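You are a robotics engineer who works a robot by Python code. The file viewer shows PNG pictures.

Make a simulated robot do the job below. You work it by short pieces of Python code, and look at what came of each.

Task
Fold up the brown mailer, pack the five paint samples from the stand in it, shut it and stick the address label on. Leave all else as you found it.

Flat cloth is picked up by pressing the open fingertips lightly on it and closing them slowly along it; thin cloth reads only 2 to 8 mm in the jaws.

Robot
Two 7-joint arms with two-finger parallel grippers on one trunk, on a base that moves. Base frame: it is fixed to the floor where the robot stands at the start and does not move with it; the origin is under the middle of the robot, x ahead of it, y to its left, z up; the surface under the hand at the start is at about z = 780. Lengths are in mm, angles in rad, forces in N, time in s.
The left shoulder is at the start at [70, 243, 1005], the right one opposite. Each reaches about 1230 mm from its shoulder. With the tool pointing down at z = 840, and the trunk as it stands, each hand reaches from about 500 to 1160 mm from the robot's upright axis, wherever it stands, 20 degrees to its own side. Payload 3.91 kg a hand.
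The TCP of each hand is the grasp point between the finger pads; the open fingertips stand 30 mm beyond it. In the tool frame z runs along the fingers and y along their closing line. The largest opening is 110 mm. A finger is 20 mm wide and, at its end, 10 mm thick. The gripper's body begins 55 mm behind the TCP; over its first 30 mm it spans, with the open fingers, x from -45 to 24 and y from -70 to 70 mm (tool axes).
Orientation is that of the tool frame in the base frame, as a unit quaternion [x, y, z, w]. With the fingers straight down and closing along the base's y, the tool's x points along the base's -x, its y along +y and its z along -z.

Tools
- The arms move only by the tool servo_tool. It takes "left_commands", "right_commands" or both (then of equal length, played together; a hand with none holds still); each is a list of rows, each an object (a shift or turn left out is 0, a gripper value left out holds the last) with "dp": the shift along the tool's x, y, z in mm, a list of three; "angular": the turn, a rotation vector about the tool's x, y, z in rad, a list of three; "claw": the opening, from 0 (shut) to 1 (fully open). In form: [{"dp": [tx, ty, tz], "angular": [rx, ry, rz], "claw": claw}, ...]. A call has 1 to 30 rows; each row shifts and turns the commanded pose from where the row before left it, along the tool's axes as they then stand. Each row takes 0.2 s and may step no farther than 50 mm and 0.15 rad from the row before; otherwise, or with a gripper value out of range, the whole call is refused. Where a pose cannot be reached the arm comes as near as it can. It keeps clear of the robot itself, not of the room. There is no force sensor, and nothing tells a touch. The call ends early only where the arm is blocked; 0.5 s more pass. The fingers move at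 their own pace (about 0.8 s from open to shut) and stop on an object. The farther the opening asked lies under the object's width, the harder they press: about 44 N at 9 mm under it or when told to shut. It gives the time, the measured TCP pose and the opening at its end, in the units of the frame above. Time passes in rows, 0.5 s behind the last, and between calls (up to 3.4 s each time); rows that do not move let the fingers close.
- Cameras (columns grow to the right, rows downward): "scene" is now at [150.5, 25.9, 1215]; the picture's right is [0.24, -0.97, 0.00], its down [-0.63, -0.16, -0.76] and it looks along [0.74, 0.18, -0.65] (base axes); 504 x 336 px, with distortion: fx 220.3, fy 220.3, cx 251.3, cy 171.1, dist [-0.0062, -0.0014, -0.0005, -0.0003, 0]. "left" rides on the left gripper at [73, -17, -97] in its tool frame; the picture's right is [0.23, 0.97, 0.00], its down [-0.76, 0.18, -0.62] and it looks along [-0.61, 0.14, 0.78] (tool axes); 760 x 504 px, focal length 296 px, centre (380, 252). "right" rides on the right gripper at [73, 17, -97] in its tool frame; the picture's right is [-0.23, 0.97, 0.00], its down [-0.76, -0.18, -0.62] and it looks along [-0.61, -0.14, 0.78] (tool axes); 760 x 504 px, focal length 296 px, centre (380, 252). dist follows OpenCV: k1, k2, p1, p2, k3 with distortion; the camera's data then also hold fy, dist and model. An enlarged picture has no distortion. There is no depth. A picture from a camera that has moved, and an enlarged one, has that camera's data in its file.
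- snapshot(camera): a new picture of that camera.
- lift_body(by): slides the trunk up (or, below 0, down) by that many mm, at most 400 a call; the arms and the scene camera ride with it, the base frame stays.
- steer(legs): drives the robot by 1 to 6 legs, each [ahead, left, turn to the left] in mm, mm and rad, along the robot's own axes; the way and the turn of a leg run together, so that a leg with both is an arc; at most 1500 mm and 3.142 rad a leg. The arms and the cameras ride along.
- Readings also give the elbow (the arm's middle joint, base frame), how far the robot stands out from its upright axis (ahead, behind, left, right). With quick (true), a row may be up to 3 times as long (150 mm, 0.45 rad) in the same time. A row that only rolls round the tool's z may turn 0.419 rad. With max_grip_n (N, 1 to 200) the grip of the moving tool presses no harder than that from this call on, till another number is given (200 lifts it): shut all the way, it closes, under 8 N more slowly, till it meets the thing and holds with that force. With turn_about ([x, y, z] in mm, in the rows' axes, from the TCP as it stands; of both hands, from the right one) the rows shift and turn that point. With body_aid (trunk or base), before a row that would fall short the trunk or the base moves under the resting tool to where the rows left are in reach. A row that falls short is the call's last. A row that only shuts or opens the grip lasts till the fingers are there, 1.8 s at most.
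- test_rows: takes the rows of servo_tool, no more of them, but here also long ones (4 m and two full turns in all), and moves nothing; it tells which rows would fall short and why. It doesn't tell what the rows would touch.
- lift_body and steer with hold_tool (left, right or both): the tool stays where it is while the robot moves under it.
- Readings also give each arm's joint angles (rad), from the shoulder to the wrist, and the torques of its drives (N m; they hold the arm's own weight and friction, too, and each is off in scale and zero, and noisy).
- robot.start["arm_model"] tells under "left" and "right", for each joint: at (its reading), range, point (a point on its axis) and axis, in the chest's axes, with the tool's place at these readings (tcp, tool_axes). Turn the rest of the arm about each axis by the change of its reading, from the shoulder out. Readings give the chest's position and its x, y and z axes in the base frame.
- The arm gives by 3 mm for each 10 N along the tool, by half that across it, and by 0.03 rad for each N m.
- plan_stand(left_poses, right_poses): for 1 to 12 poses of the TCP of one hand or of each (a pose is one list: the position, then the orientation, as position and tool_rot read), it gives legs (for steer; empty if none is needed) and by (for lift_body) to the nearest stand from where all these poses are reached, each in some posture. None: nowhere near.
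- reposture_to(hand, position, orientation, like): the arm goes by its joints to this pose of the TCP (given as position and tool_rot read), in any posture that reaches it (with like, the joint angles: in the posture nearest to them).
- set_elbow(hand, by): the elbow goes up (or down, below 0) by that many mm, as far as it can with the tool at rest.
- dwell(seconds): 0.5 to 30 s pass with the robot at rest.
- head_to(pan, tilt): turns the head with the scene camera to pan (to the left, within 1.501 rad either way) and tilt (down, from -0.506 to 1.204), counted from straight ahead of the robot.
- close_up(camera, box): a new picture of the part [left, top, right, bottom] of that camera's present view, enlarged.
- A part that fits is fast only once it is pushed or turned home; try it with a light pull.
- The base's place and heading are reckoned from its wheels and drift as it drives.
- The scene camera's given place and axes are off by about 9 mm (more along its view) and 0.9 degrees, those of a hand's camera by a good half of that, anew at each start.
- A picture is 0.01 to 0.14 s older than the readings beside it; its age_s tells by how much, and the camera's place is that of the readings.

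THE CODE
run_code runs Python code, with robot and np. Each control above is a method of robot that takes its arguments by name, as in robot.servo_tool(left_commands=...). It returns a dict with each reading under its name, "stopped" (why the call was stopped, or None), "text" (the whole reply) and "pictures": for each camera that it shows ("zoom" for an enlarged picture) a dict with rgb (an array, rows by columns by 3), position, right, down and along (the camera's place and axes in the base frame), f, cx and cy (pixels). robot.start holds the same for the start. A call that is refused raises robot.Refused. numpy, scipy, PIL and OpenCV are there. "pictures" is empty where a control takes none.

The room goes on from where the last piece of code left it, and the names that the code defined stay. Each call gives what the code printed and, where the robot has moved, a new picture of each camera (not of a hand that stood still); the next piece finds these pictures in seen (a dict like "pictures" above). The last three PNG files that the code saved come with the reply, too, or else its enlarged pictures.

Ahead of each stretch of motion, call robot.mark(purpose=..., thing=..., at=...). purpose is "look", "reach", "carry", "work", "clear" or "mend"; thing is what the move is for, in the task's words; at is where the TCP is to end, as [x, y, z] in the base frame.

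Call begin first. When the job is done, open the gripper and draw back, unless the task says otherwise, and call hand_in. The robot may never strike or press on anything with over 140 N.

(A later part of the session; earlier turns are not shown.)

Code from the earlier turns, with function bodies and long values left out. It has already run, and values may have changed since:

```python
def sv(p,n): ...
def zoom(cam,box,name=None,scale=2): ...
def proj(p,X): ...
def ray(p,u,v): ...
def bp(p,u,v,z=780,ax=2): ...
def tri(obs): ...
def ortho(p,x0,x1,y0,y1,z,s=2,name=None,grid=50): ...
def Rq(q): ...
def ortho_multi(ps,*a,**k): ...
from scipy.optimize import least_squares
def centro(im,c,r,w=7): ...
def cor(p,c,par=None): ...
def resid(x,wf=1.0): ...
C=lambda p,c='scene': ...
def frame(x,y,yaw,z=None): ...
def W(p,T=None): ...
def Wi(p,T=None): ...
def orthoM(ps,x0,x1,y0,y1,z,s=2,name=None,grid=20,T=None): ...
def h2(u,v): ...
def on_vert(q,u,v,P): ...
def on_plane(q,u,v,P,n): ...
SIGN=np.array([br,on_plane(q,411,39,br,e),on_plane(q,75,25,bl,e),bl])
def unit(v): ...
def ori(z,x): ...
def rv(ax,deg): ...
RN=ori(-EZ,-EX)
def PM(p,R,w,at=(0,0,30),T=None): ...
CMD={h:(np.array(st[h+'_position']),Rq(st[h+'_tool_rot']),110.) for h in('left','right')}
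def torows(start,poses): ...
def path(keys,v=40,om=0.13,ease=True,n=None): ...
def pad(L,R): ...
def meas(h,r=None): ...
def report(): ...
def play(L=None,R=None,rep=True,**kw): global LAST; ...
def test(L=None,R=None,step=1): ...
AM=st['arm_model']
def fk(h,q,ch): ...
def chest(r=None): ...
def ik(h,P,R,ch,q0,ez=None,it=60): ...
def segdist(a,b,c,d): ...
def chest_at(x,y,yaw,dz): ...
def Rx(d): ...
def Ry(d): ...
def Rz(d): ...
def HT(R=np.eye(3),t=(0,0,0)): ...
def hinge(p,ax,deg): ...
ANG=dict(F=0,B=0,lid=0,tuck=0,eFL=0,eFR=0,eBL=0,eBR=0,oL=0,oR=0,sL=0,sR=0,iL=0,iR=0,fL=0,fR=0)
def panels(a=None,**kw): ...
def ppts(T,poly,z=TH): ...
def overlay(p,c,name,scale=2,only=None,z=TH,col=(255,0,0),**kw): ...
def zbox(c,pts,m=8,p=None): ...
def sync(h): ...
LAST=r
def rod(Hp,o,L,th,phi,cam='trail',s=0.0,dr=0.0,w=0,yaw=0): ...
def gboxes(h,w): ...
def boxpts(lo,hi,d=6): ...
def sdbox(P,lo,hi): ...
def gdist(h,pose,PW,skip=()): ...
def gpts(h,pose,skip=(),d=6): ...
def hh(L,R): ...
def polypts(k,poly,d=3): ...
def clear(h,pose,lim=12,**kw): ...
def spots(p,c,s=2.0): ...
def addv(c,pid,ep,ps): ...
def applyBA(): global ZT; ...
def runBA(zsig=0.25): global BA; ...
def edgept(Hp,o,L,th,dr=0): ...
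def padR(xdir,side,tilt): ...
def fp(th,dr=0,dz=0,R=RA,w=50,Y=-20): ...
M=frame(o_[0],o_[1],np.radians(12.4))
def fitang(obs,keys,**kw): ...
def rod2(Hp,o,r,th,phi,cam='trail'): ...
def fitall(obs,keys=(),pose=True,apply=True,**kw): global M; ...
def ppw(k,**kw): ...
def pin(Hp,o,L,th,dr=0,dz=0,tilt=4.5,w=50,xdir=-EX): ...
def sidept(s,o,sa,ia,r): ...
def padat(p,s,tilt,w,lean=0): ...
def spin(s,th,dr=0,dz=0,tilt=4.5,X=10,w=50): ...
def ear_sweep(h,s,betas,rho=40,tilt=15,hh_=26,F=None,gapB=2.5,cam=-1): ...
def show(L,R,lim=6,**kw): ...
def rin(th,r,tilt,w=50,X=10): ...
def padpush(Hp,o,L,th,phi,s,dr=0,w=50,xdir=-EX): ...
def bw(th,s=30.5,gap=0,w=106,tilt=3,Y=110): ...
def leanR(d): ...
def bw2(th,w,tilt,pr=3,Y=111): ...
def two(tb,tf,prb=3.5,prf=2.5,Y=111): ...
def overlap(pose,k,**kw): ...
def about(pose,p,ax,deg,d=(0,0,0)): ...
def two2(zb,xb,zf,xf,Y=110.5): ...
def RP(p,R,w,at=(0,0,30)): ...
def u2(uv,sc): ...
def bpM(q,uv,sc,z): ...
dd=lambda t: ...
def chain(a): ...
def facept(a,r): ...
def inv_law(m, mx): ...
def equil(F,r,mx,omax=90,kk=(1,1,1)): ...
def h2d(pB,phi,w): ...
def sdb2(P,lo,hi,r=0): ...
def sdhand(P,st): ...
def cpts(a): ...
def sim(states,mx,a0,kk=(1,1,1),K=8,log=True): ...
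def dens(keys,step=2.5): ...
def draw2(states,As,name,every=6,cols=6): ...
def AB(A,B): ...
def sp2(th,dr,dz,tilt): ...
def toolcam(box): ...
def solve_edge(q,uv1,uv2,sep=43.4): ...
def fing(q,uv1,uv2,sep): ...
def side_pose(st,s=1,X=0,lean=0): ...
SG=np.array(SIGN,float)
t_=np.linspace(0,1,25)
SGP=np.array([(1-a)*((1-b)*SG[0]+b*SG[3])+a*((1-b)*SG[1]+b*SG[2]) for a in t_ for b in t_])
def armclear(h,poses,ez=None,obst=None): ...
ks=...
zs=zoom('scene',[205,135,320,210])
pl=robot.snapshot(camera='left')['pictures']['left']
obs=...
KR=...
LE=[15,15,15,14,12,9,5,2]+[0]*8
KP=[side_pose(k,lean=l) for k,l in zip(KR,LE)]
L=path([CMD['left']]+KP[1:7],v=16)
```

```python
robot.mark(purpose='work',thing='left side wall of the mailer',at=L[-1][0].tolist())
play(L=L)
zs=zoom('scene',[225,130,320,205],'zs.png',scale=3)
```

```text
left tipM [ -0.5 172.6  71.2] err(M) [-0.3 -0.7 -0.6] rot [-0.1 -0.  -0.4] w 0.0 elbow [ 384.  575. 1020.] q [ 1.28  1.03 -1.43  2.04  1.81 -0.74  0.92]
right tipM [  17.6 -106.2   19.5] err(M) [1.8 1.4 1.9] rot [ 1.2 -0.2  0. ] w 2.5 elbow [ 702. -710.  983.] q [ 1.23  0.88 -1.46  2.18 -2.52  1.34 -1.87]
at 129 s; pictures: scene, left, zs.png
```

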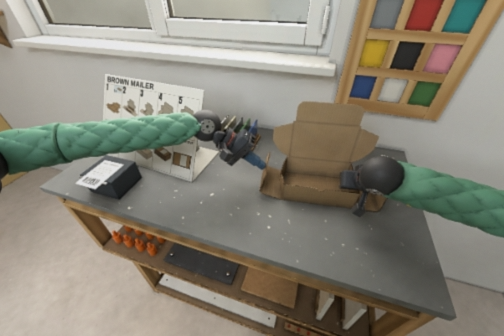

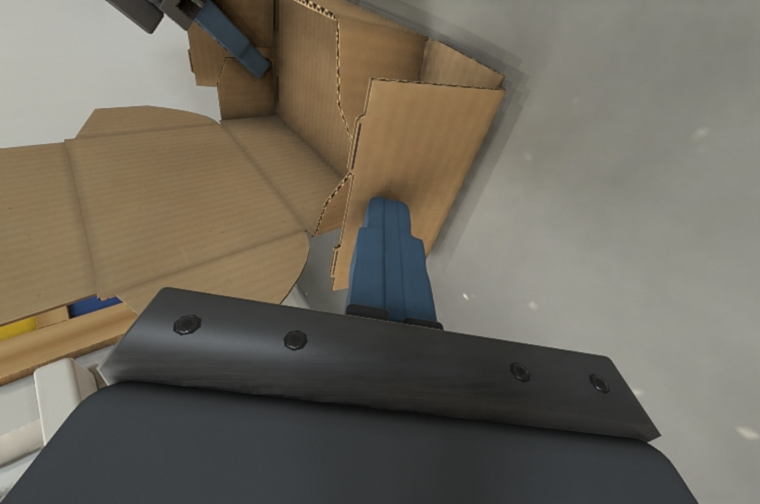

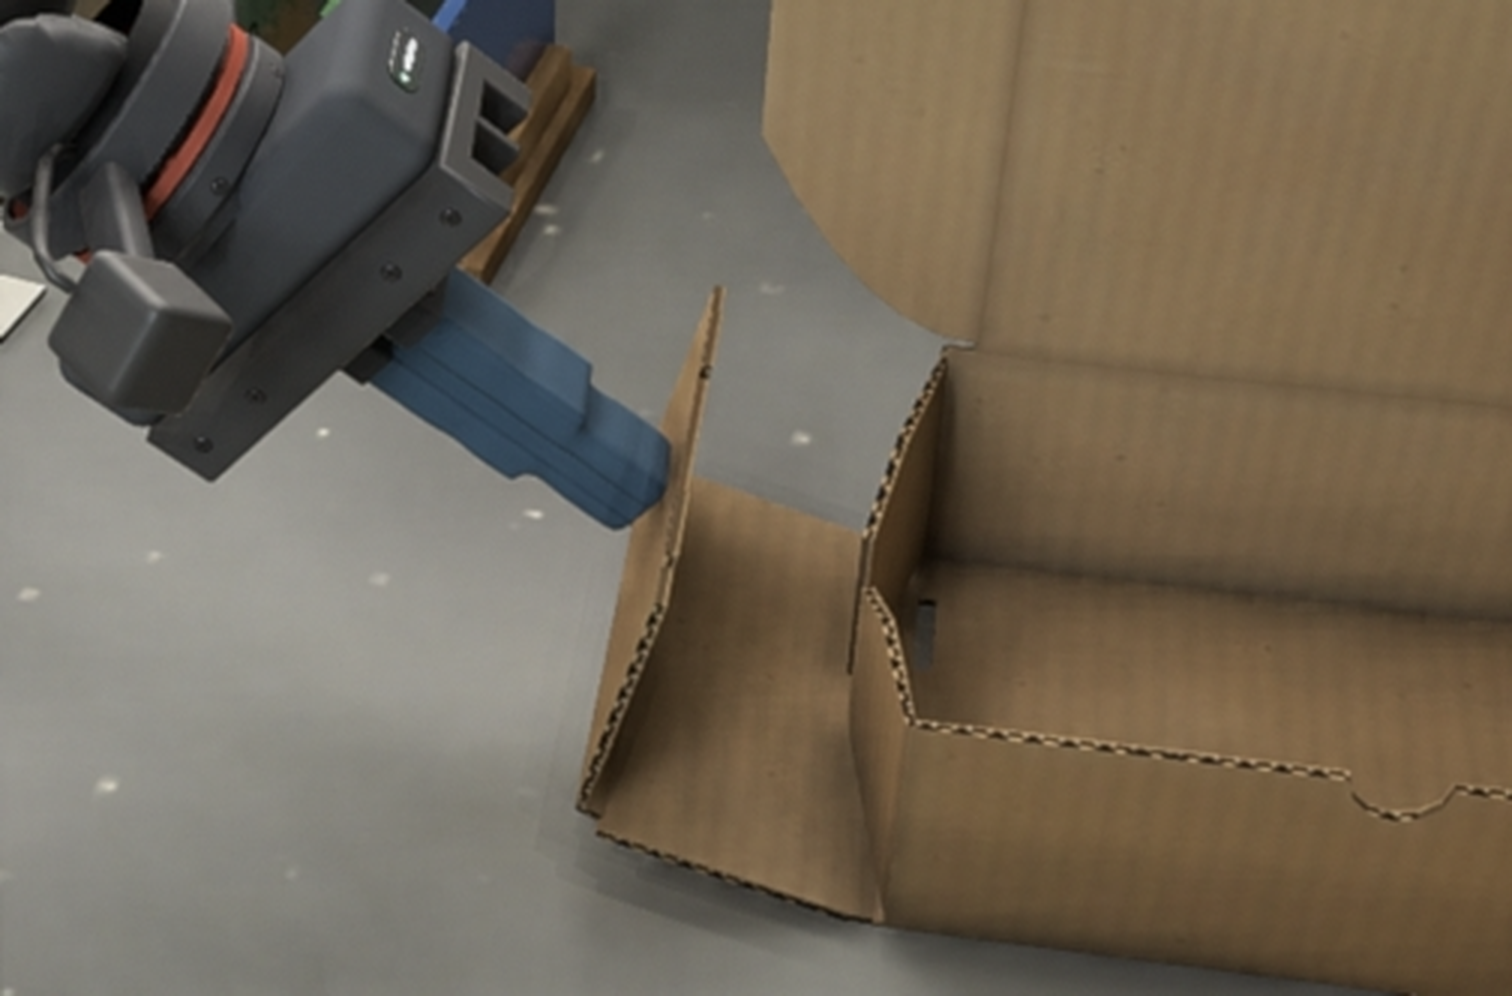

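```python
pl=robot.snapshot(camera='left')['pictures']['left']
zl=zoom('left',[400,20,540,130],'zl.png'); zs2=zoom('scene',[255,165,295,200],'zs2.png',scale=3)
obs=[(zs,'scene','oL',(-68,176.2,2.8),(599,829),3),(zs,'scene','iL',(-61,248.6,1.4),(661,605),3),(zs,'scene','iL',(61,248.6,1.4),(719,289),3),(zs,'scene','iL',(-63,183,1.4),(583,807),3),(zs,'scene','oL',(-68,108.5,1.4),(880,920),3),(zs,'scene','F',(-133,105.4,1.4),(911,721),3),
(pl,'left','iL',(-61,248.6,1.4),(371,79),1),(pl,'left','iL',(-63,183,1.4),(503,89),1),(pl,'left','iL',(61,248.6,1.4),(332,290),1)]
fitall(obs,keys=['oL','sL','iL'],apply=False,oL=15,sL=10,iL=70)
print(LAST['text'][:1500])
```

```text
shift [ 1.46 -0.61  0.46] {'oL': 15.3, 'sL': 29.6, 'iL': 58.9} res [ 0.8  0.8  0.1  0.   0.  -0.9  0.1 -0.6 -1.7  0.4  0.5 -0.3  0.2 -0.6  0.2  0.5  0.4 -0.2]
M [875.6 -80.4] 15.99
t: 128.6
left_position: [818.9, 106.7, 870.4]
left_tool_rot: [-0.141, 0.894, -0.414, 0.097]
left_width: 0.0
left_joint angles: [1.279, 1.033, -1.431, 2.044, 1.813, -0.742, 0.922]
left_joint torques: [54.16, 5.97, 11.6, 5.15, 0.21, 1.11, 0.13]
left_elbow: [383.8, 575.4, 1020.4]
right_position: [903.2, -183.0, 822.4]
right_tool_rot: [-0.14, 0.929, 0.044, 0.341]
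right_width: 2.5
right_joint angles: [1.225, 0.878, -1.456, 2.18, -2.517, 1.34, -1.869]
right_joint torques: [21.15, 10.37, 10.12, 8.95, 0.67, 0.55, -1.32]
right_elbow: [702.1, -710.5, 982.8]
left joints allow a turn about the tool's z of: [3.84, -2.094]
trunk travel left (down, up): [-550.0, 390.0]
robot x, y, heading: [161.0, -171.6, 0.199]
stands out: [754.0, 270.0, 775.0, 717.0]
chest position: [169.1, -169.5, 1104.9]
chest axes: [[0.9802, 0.1978, -0.0082], [-0.1978, 0.9802, -0.0007], [0.008, 0.0023, 1.0]]
head pan, tilt: [0.246, 0.7]
at 129 s; pictures: zl.png, zs2.png
```

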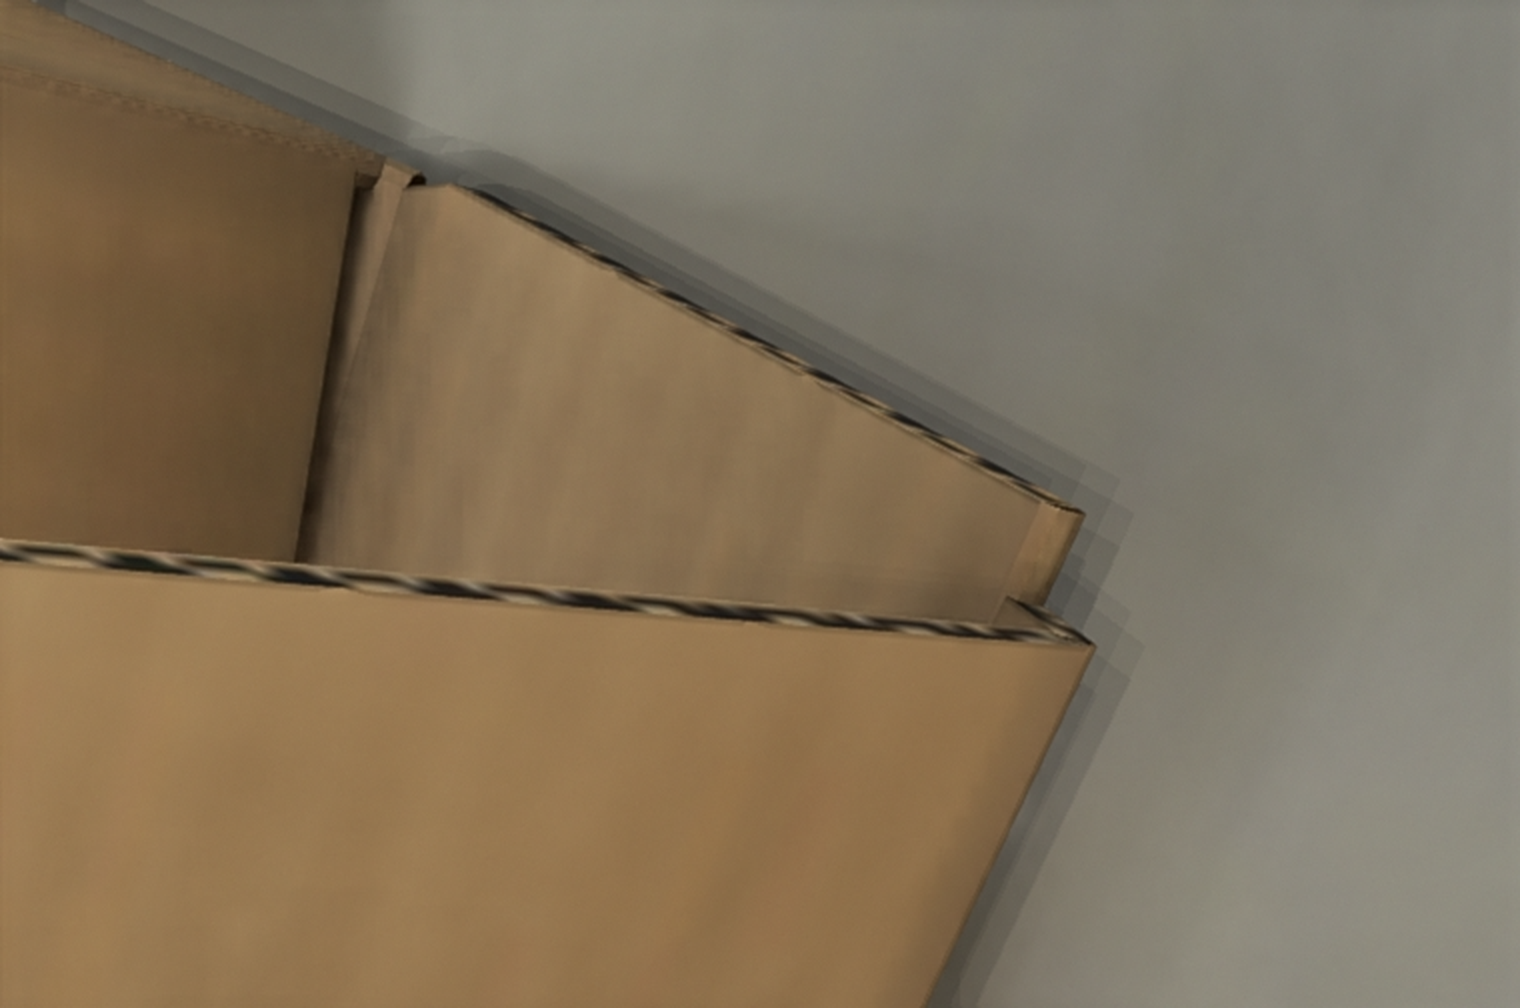

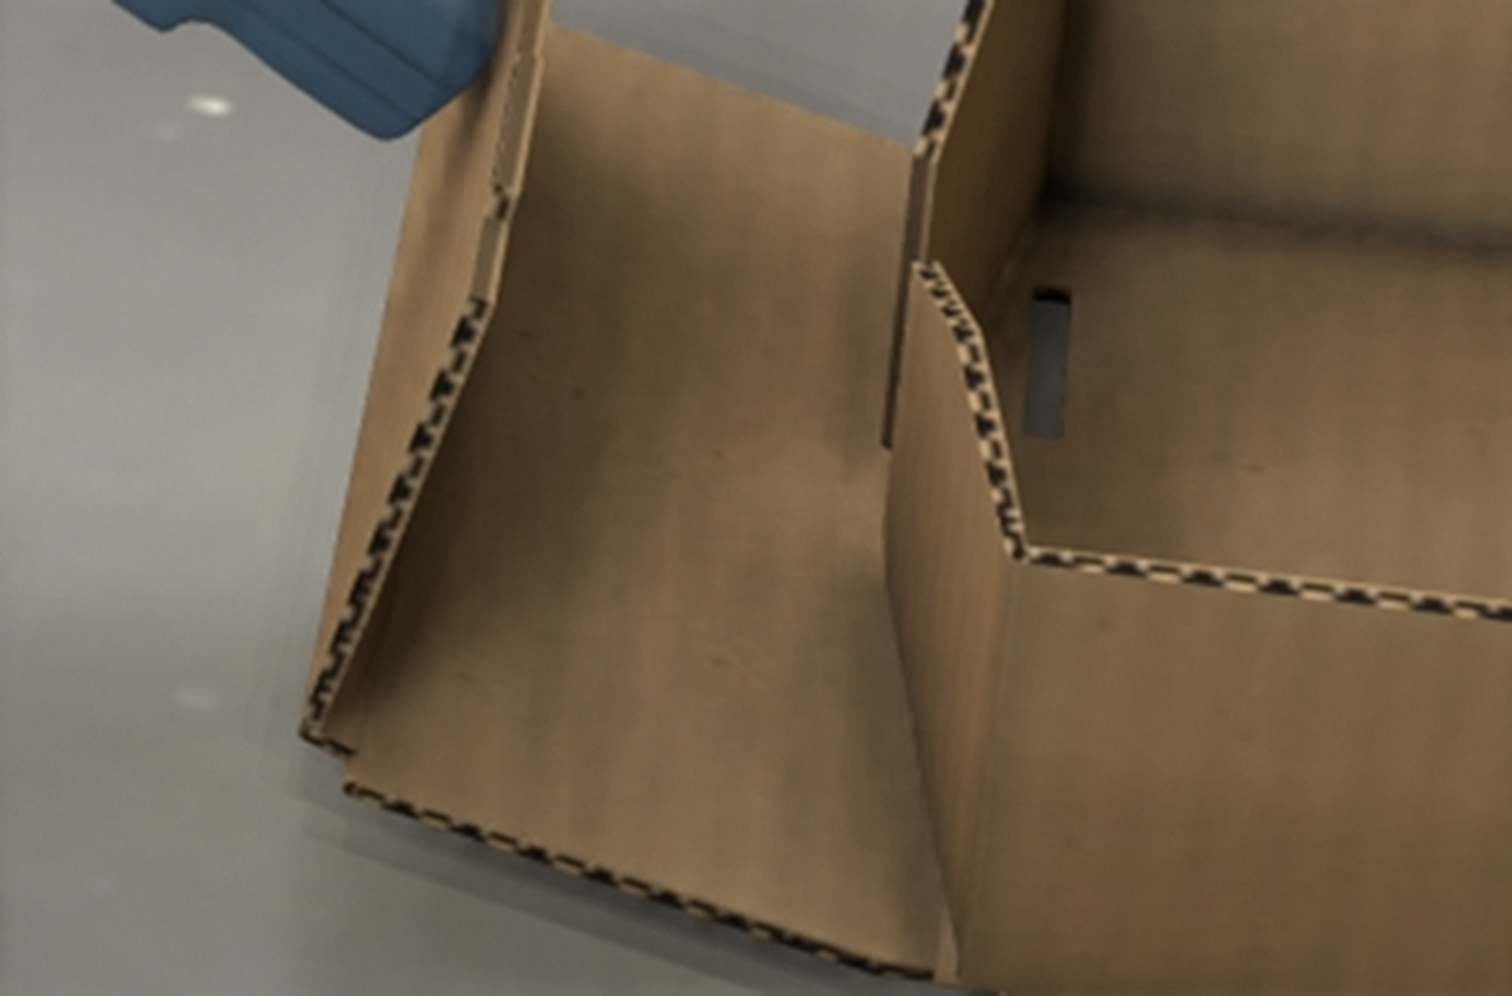

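```python
zl=zoom('left',[470,62,520,102],'zl.png'); zs2=zoom('scene',[255,182,275,198],'zs2.png',scale=3)
```

```text
at 129 s; pictures: zl.png, zs2.png
```

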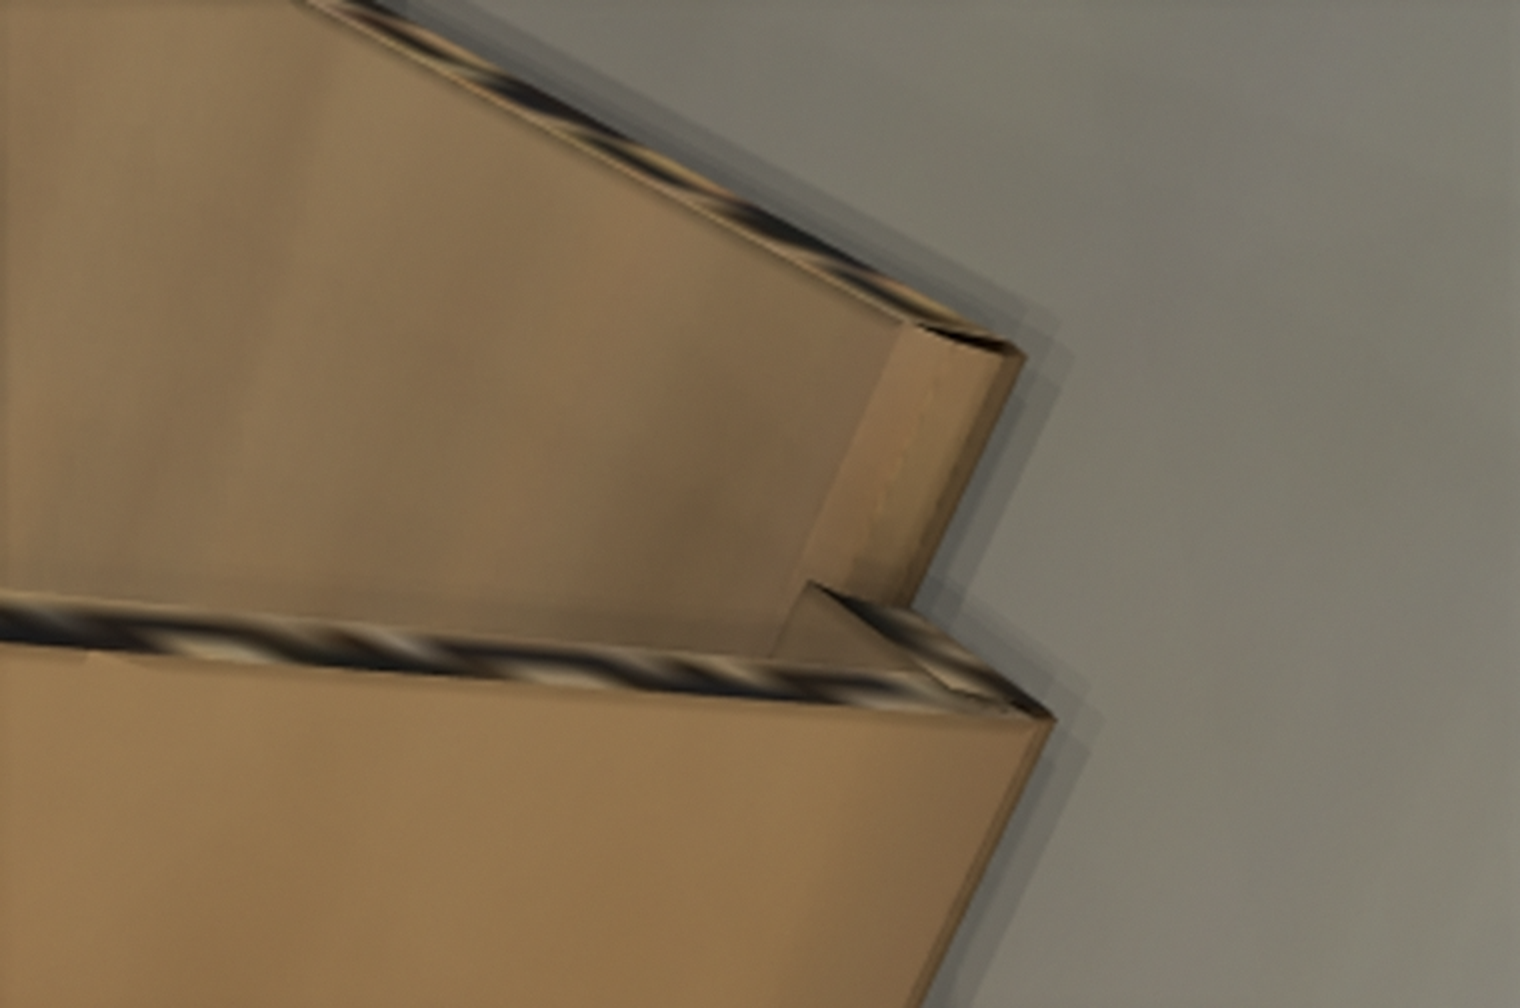

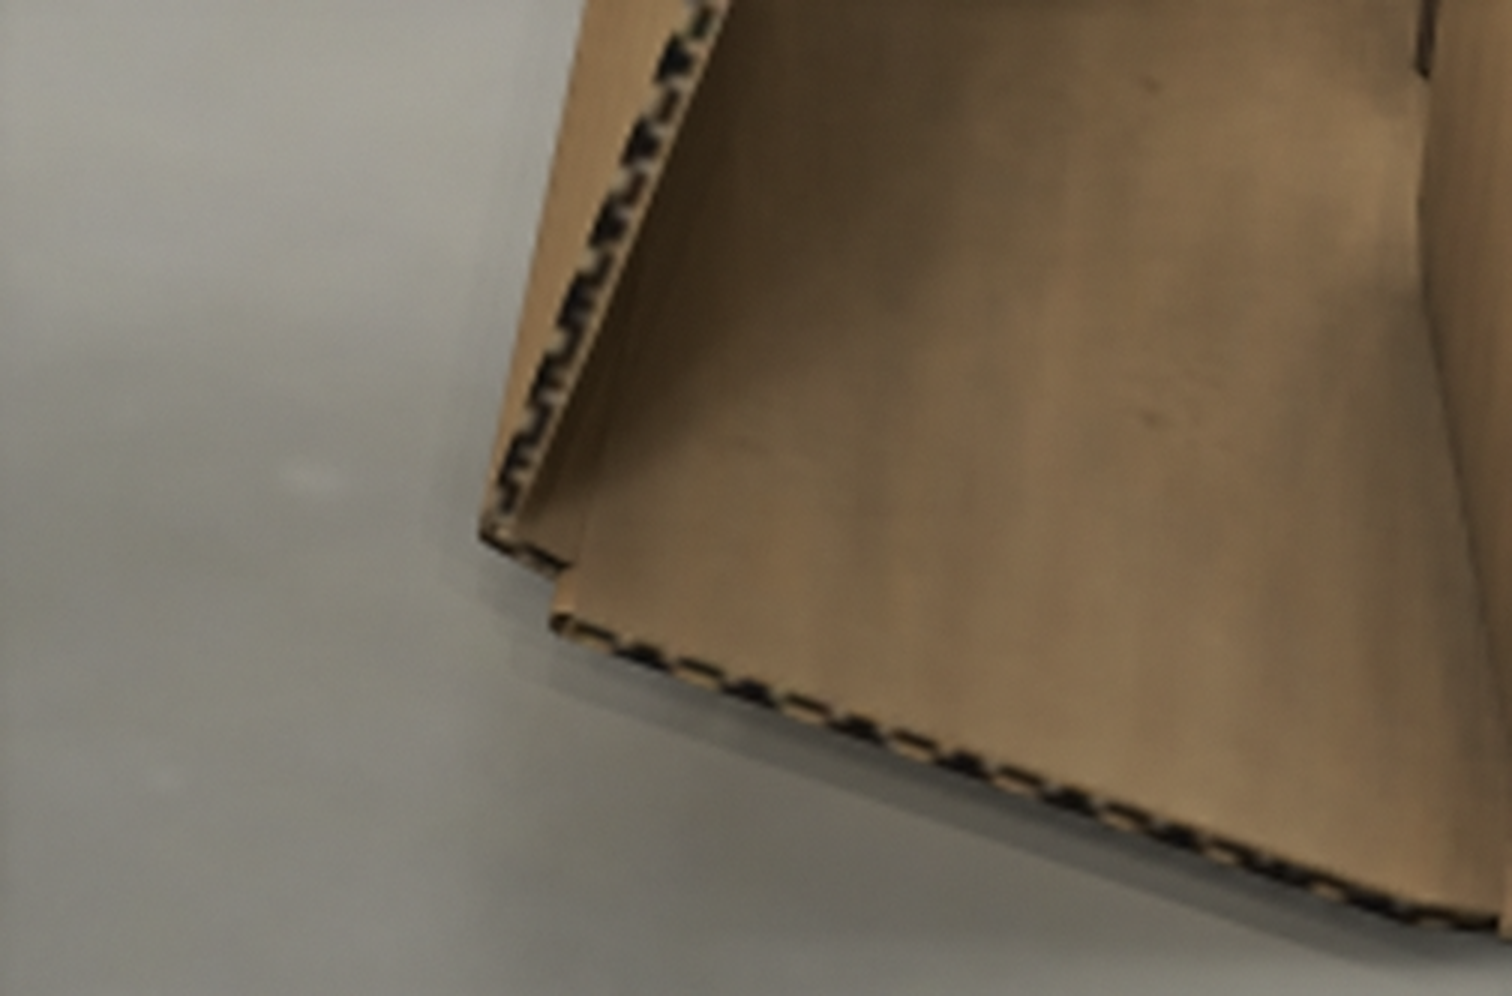

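```python
def fromC(Y,z,phi=50,w=2): return (Y+8*np.cos(np.radians(phi)),z-8*np.sin(np.radians(phi)),phi,w)
KR2=[(172,72,50,2),fromC(192,48),fromC(191,25),fromC(179,17.5),fromC(171,20),fromC(165,32),fromC(157.5,43),fromC(145.5,54),fromC(131,68,w=8),(114,77,50,18),(108,79,50,21)]
S=dens(KR2); As=sim(S,(15,12,76),(15,12,76),kk=(2.5,2.5,1)); draw2(S,As,'sim.png',every=4)
LE2=[5,9,10,9,8,7,6,4,2,0,0]
KP=[side_pose(k,lean=l) for k,l in zip(KR2,LE2)]
L=path([CMD['left']]+KP[1:4],v=16,ease=False)+path(KP[3:],v=11)
for p,a in zip(L,armclear('left',L,ez=1000)): print(Wi(p[0]+30*p[1][:,2]).round(),round(p[2]),clear('left',p,lim=6,oL=89,sL=5,iL=30).get('table'),a[:2])
```

```text
[ -0. 188.  61.] 2 None (38, 25.8)
[ -0. 197.  49.] 2 None (34, 21.8)
[ -0. 199.  35.] 2 None (31, 19.0)
[ -0. 198.  20.] 2 None (27, 15.5)
[ -0. 186.  12.] 2 2.2 (27, 14.8)
[ -0. 179.  13.] 2 3.8 (29, 15.9)
[ -0. 174.  21.] 2 None (33, 18.6)
[ -0. 169.  31.] 2 None (36, 22.2)
[ -0. 162.  39.] 2 None (39, 25.3)
[ -0. 154.  46.] 2 None (42, 26.9)
[ -0. 146.  53.] 5 None (45, 28.6)
[  0. 138.  60.] 9 None (47, 30.1)
[  0. 129.  66.] 13 None (50, 34.3)
[  0. 119.  70.] 18 None (53, 39.8)
[  0. 115.  71.] 21 None (55, 43.9)
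at 129 s; pictures: sim.png
```

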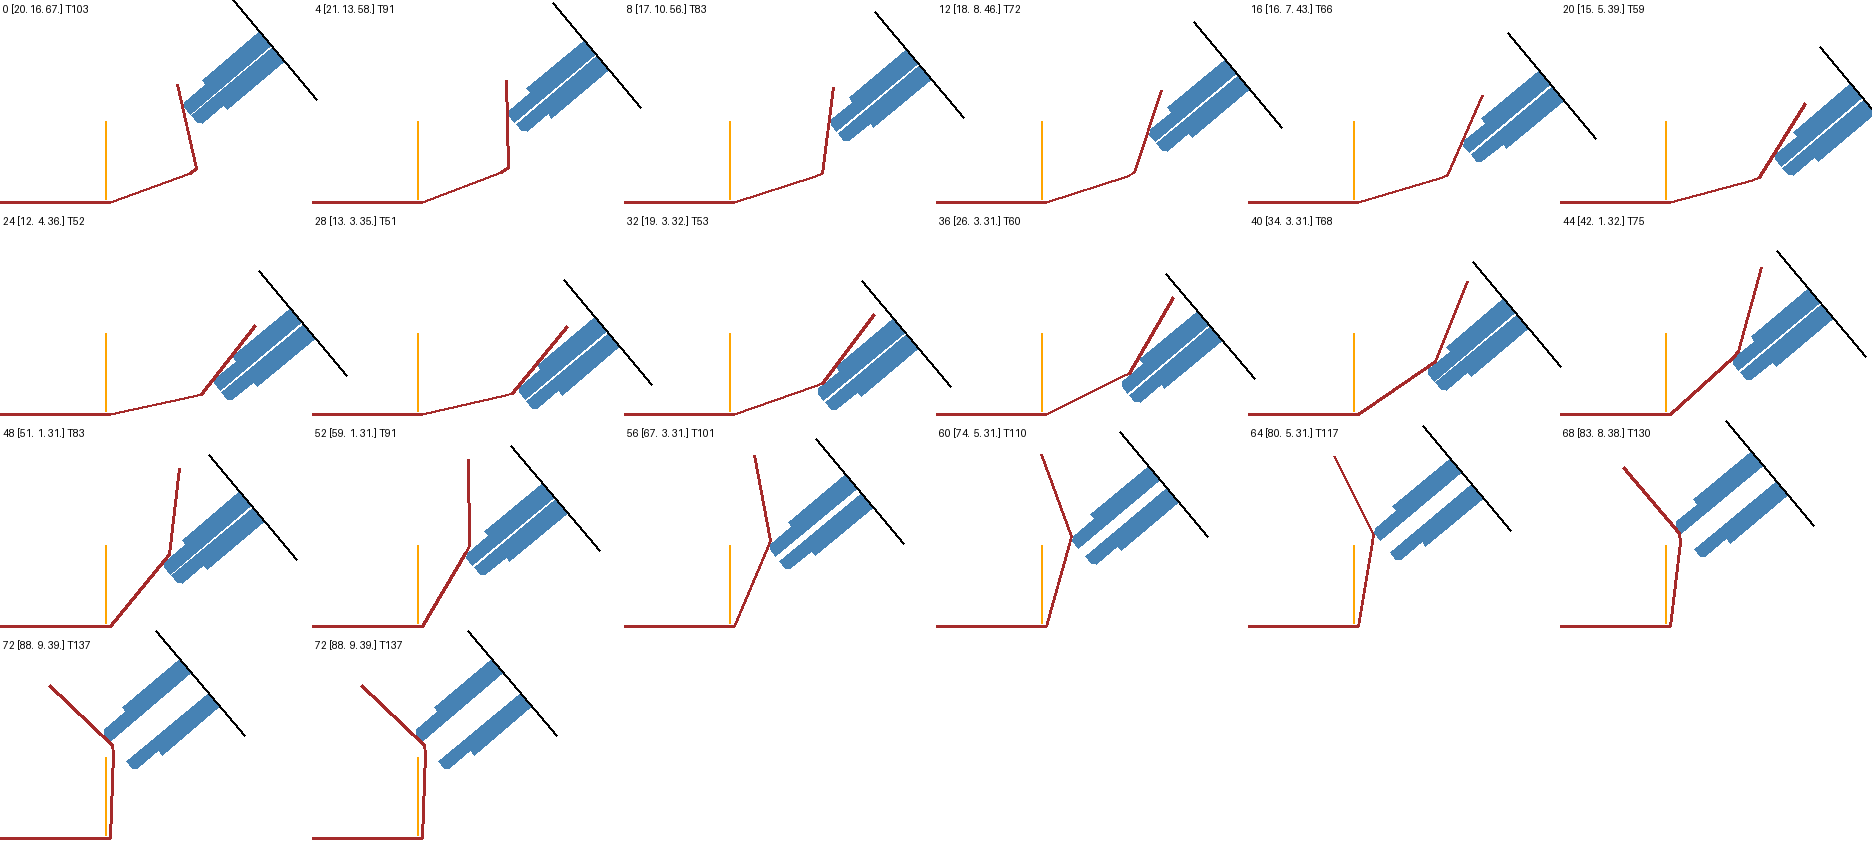

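```python
LE2=[5,11,13,12,11,9,7,4,2,0,0]
KP=[side_pose(k,lean=l) for k,l in zip(KR2,LE2)]
L=path([CMD['left']]+KP[1:4],v=16,ease=False)+path(KP[3:8],v=10,ease=False)
R=path([CMD['right'],about(CMD['right'],(3,-105.4,35),(1,0,0),-1.5,d=(0,0,-2.5))],n=3)
print([clear('left',p,lim=6).get('table') for p in L])
robot.mark(purpose='work',thing='left side wall of the mailer',at=L[-1][0].tolist())
play(L=L,R=R)
zs=zoom('scene',[235,130,330,205],'zs.png',scale=3)
```

```text
[None, None, None, None, 2.1, 4.7, None, None, None, None, None]
left tipM [  0.1 151.9  48.1] err(M) [0.2 0.1 0.6] rot [ 0.1 -0.1 -0.2] w 0.0 elbow [ 400.  564. 1009.] q [ 1.26  0.99 -1.45  2.02  1.78 -0.73  0.93]
right tipM [  17.  -106.    19.4] err(M) [1.  1.6 4.2] rot [ 2.1 -0.3  0.1] w 2.5 elbow [ 702. -710.  983.] q [ 1.23  0.88 -1.46  2.18 -2.52  1.35 -1.87]
at 131 s; pictures: scene, left, zs.png
```

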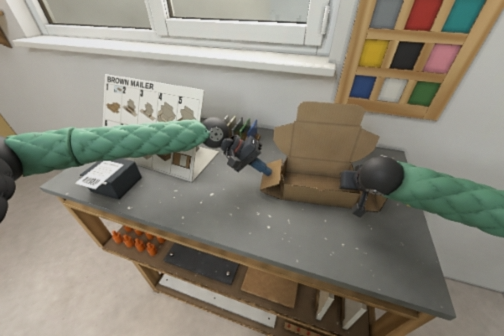

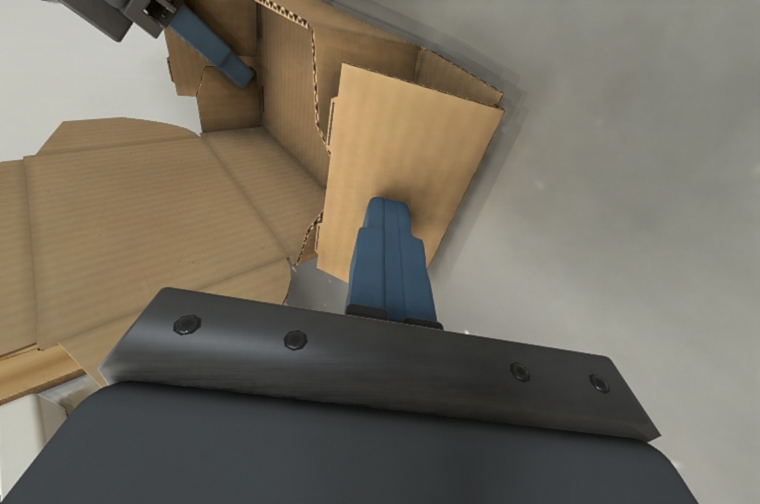

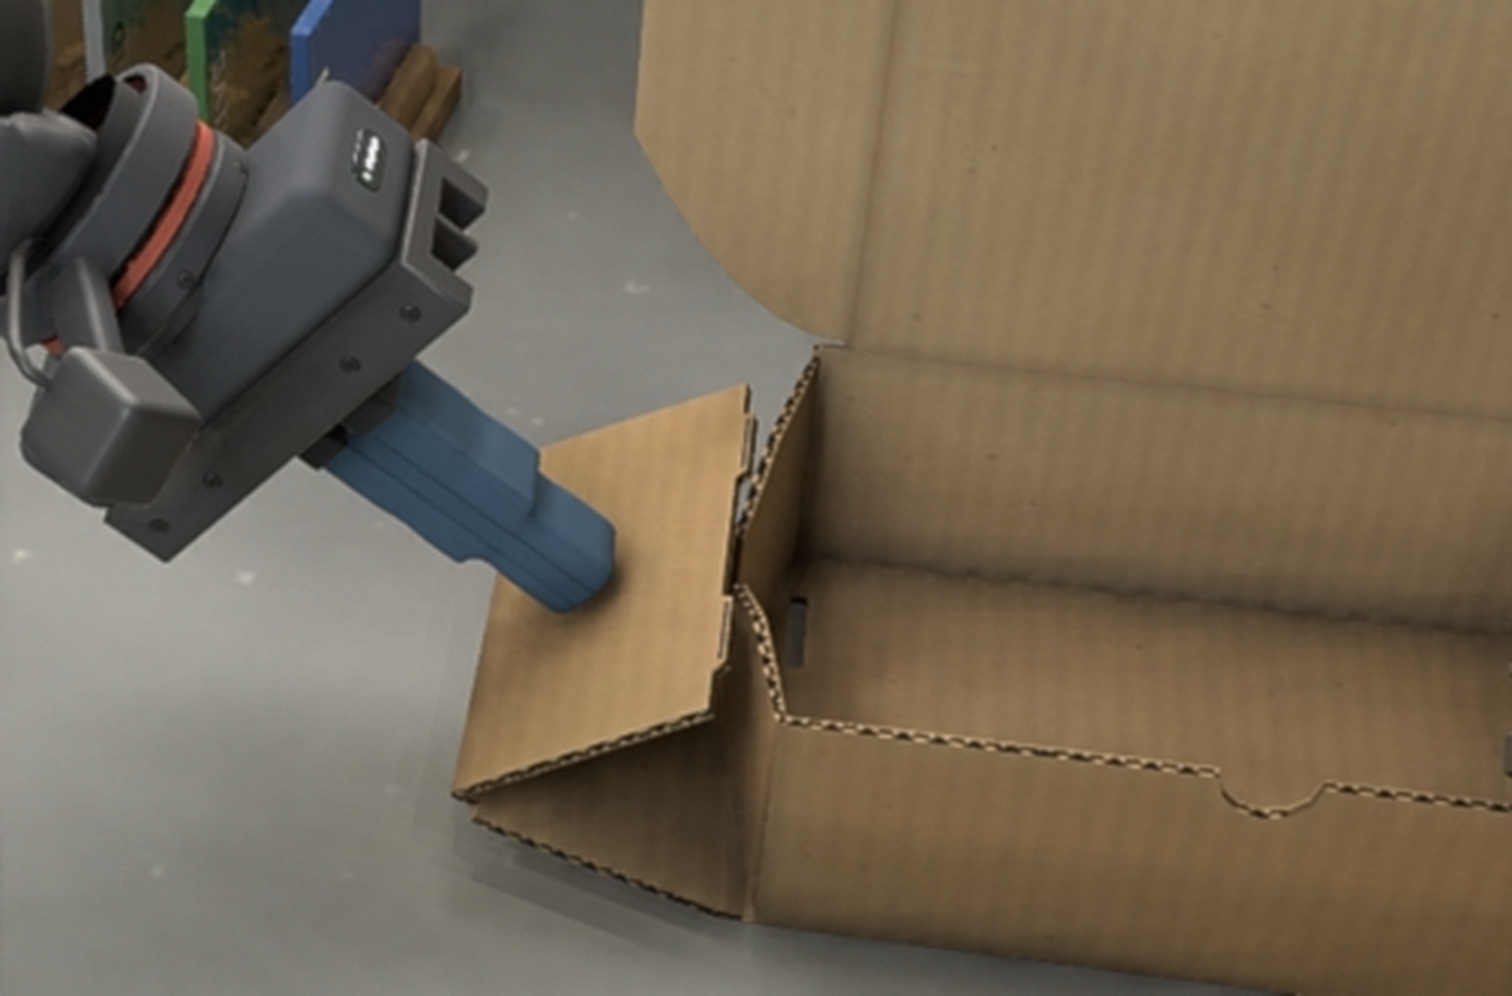

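```python
zs2=zoom('scene',[258,160,300,202],'zs2.png',scale=3)
zl=zoom('left',[290,10,520,160],'zl.png')
zr=zoom('left',[120,0,330,150],'zr.png')
```

```text
at 131 s; pictures: zs2.png, zl.png, zr.png
```

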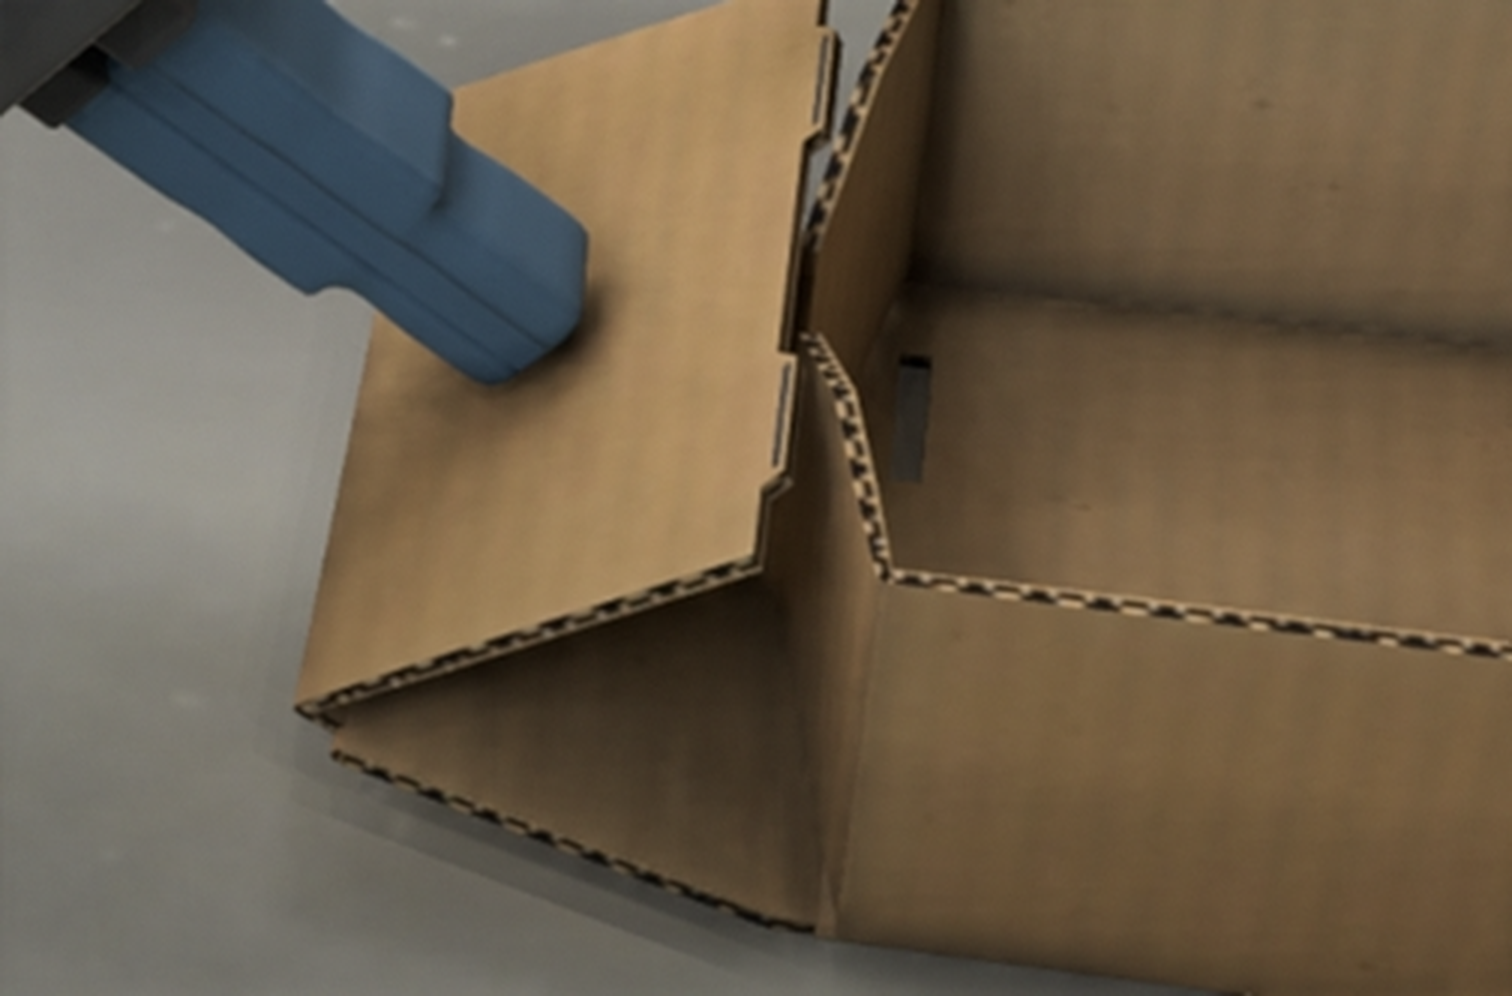

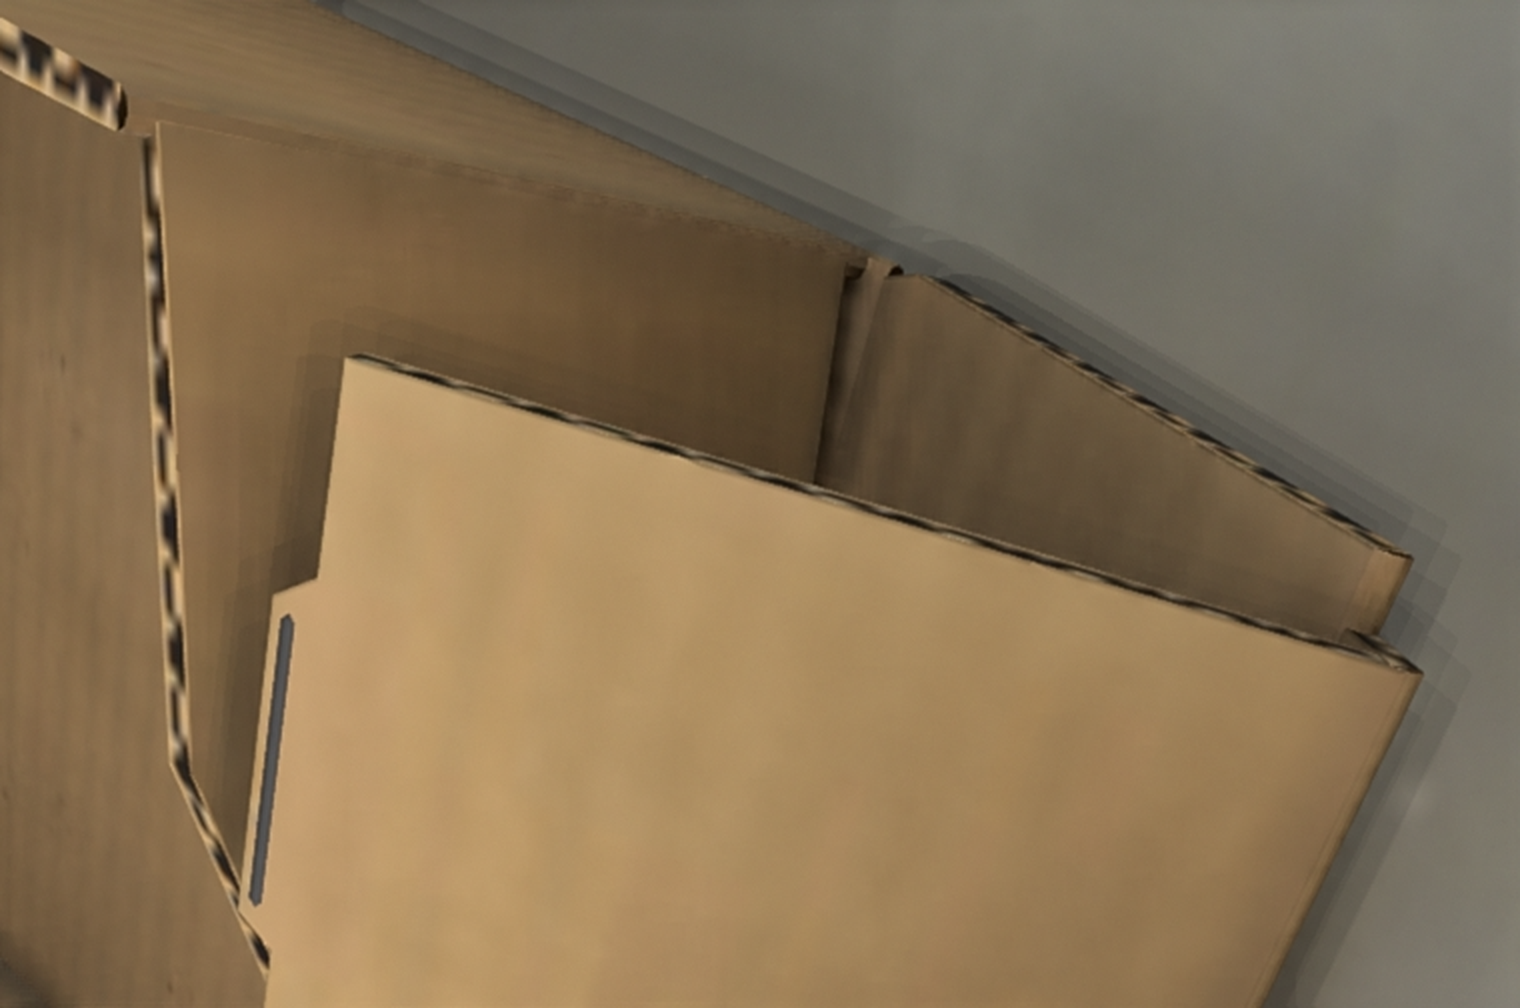

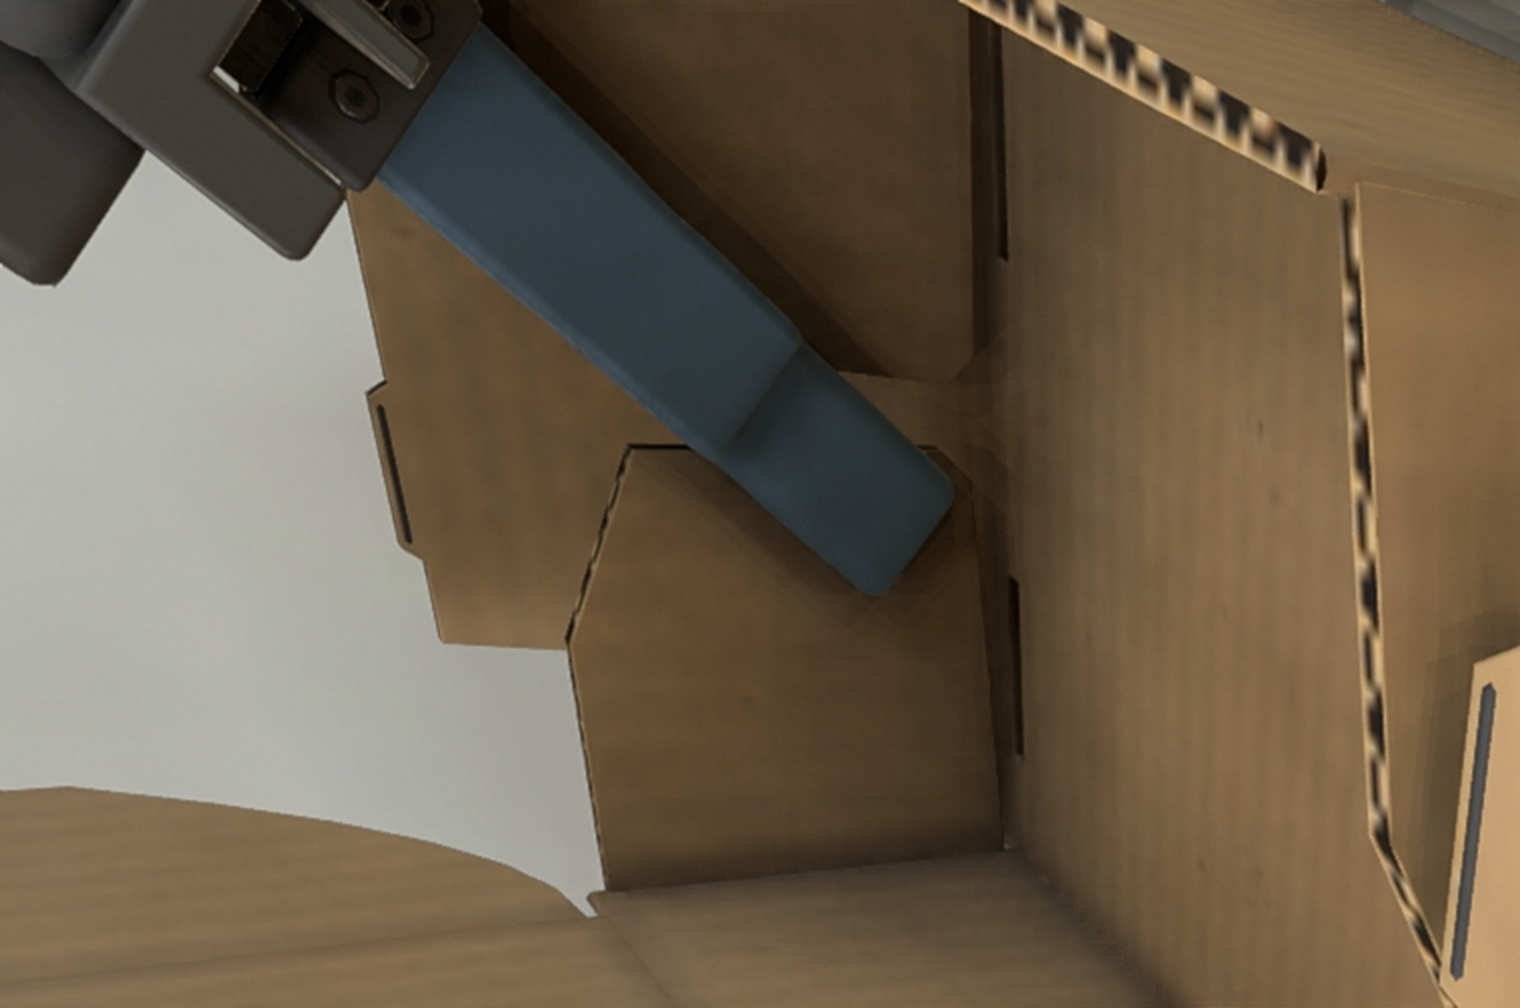

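```python
def fit6(obs,keys,**kw):
    def mk(x): return M@HT(Rz(x[2])@Rx(x[3]),(x[0],x[1],0))@HT(np.eye(3),(0,0,0)) @ HT(np.eye(3),(0,0,108*np.sin(np.radians(x[3]))))
    def res(x):
        a=dict(kw); a.update(zip(keys,x[4:])); P=panels(**a); r=[]; T0=mk(x)
        for p,c,k,loc,uv,sc in obs:
            T=P[k][0]; X=W(T[:3,:3]@np.array(loc,float)+T[:3,3],T0); q=cor(p,c)
            r+=list((proj(q,X)-((np.array(uv)+0.5)/sc-0.5))*((X-q['position'])@q['along'])/q['f'])
        return np.r_[r,x[:3]*0.05,x[3]*0.3]
    s=least_squares(res,[0,0,0,0]+[kw.get(k,ANG[k]) for k in keys],loss='soft_l1'); print('shift,yaw,roll',s.x[:4].round(2),{k:round(float(v),1) for k,v in zip(keys,s.x[4:])},'res',np.round(s.fun[:-4],1))
    return s.x
obs=[(zs2,'scene','oL',(-68,176.2,2.8),(335,748),3),(zs2,'scene','oL',(-68,108.5,1.4),(820,928),3),(zs2,'scene','iL',(-61,248.6,0),(757,552),3),(zs2,'scene','iL',(-63,183,1.4),(305,711),3),(zs2,'scene','F',(-133,105.4,1.4),(884,577),3),(zs2,'scene','eFL',(-117,166.5,1.4),(808,337),3),
(zl,'left','oL',(-68,176.2,2.8),(1400,555),2),(zl,'left','iL',(-61,248.6,0),(345,358),2),(zl,'left','iL',(-63,183,1.4),(1410,668),2),(zl,'left','F',(-133,105.4,1.4),(150,128),2),(zl,'left','oL',(-68,108.5,1.4),(895,272),2),(zl,'left','eFL',(-130,142.5,1.4),(178,765),2)]
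x=fit6(obs,['oL','sL','iL','F','eFL'],oL=19,sL=12,iL=110)
```

```text
shift,yaw,roll [ 4.19 -1.02  1.01 -0.3 ] {'oL': 18.8, 'sL': 26.8, 'iL': 104.2, 'F': 87.7, 'eFL': 79.3} res [ 0.8  1.1 -0.7  0.3 -0.4  0.1  0.2 -0.5 -0.1  0.2  0.1 -0.8 -0.1 -0.5  0.3  0.4 -0.5  0.3 -0.5 -0.3  0.3 -0.3  0.1  0.5]
at 131 s; pictures: none, as the robot has not moved
```

```python
def grip_pose(a,r,w,s=1,X=0,lean=0,d=(0,0)):
    "fingers along the inner panel (chain angles a), tips' centre at r from hinge i"
    p1,p2,T=chain(a); p=p2+r*dd(T)+np.array(d)
    return PM((X,s*p[0],p[1]),RN@Rx(s*(90-T))@Ry(-lean),w)
print(np.round(AM['left']['range'],2),np.round(AM['right']['range'],2))
ks=[CMD['left'],side_pose((168,70,48,2),lean=5),side_pose((192,92,44,8),lean=7),grip_pose((0,3,50),86,28,lean=8)]
L=path(ks,v=22)
for p,a in zip(L,armclear('left',L,ez=1010)): print(Wi(p[0]+30*p[1][:,2]).round(),round(p[2]),a[:2])
robot.mark(purpose='mend',thing='left inner side panel of the mailer',at=L[-1][0].tolist())
play(L=L)
zs=zoom('scene',[225,135,320,205],'zs.png',scale=3)
```

```text
[[-1.15  2.97]
 [-0.4   2.57]
 [-2.57  2.57]
 [ 0.03  2.51]
 [-2.86  2.86]
 [-2.01  2.01]
 [-3.    3.  ]] [[-1.15  2.97]
 [-0.4   2.57]
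 [-2.57  2.57]
 [ 0.03  2.51]
 [-2.86  2.86]
 [-2.01  2.01]
 [-3.    3.  ]]
[ -0. 159.  57.] 2 (46, 32.3)
[ -0. 172.  72.] 3 (51, 38.8)
[ -0. 188.  88.] 6 (59, 46.4)
[ -0. 205.  89.] 13 (62, 45.9)
[ -0. 225.  79.] 23 (61, 39.6)
[  0. 234.  70.] 28 (58, 35.5)
left tipM [ -0.5 233.7  70.5] err(M) [-0.3 -0.6  0.1] rot [-0.   0.3 -0.2] w 27.8 elbow [ 361.  584. 1053.] q [ 1.36  1.09 -1.47  2.08  1.66 -0.91  1.03]
right tipM [  18.1 -106.8   19.8] err(M) [2.1 1.  4.5] rot [ 2.  -0.6 -0.1] w 2.5 elbow [ 701. -712.  986.] q [ 1.23  0.88 -1.46  2.18 -2.53  1.34 -1.87]
at 133 s; pictures: scene, left, zs.png
```

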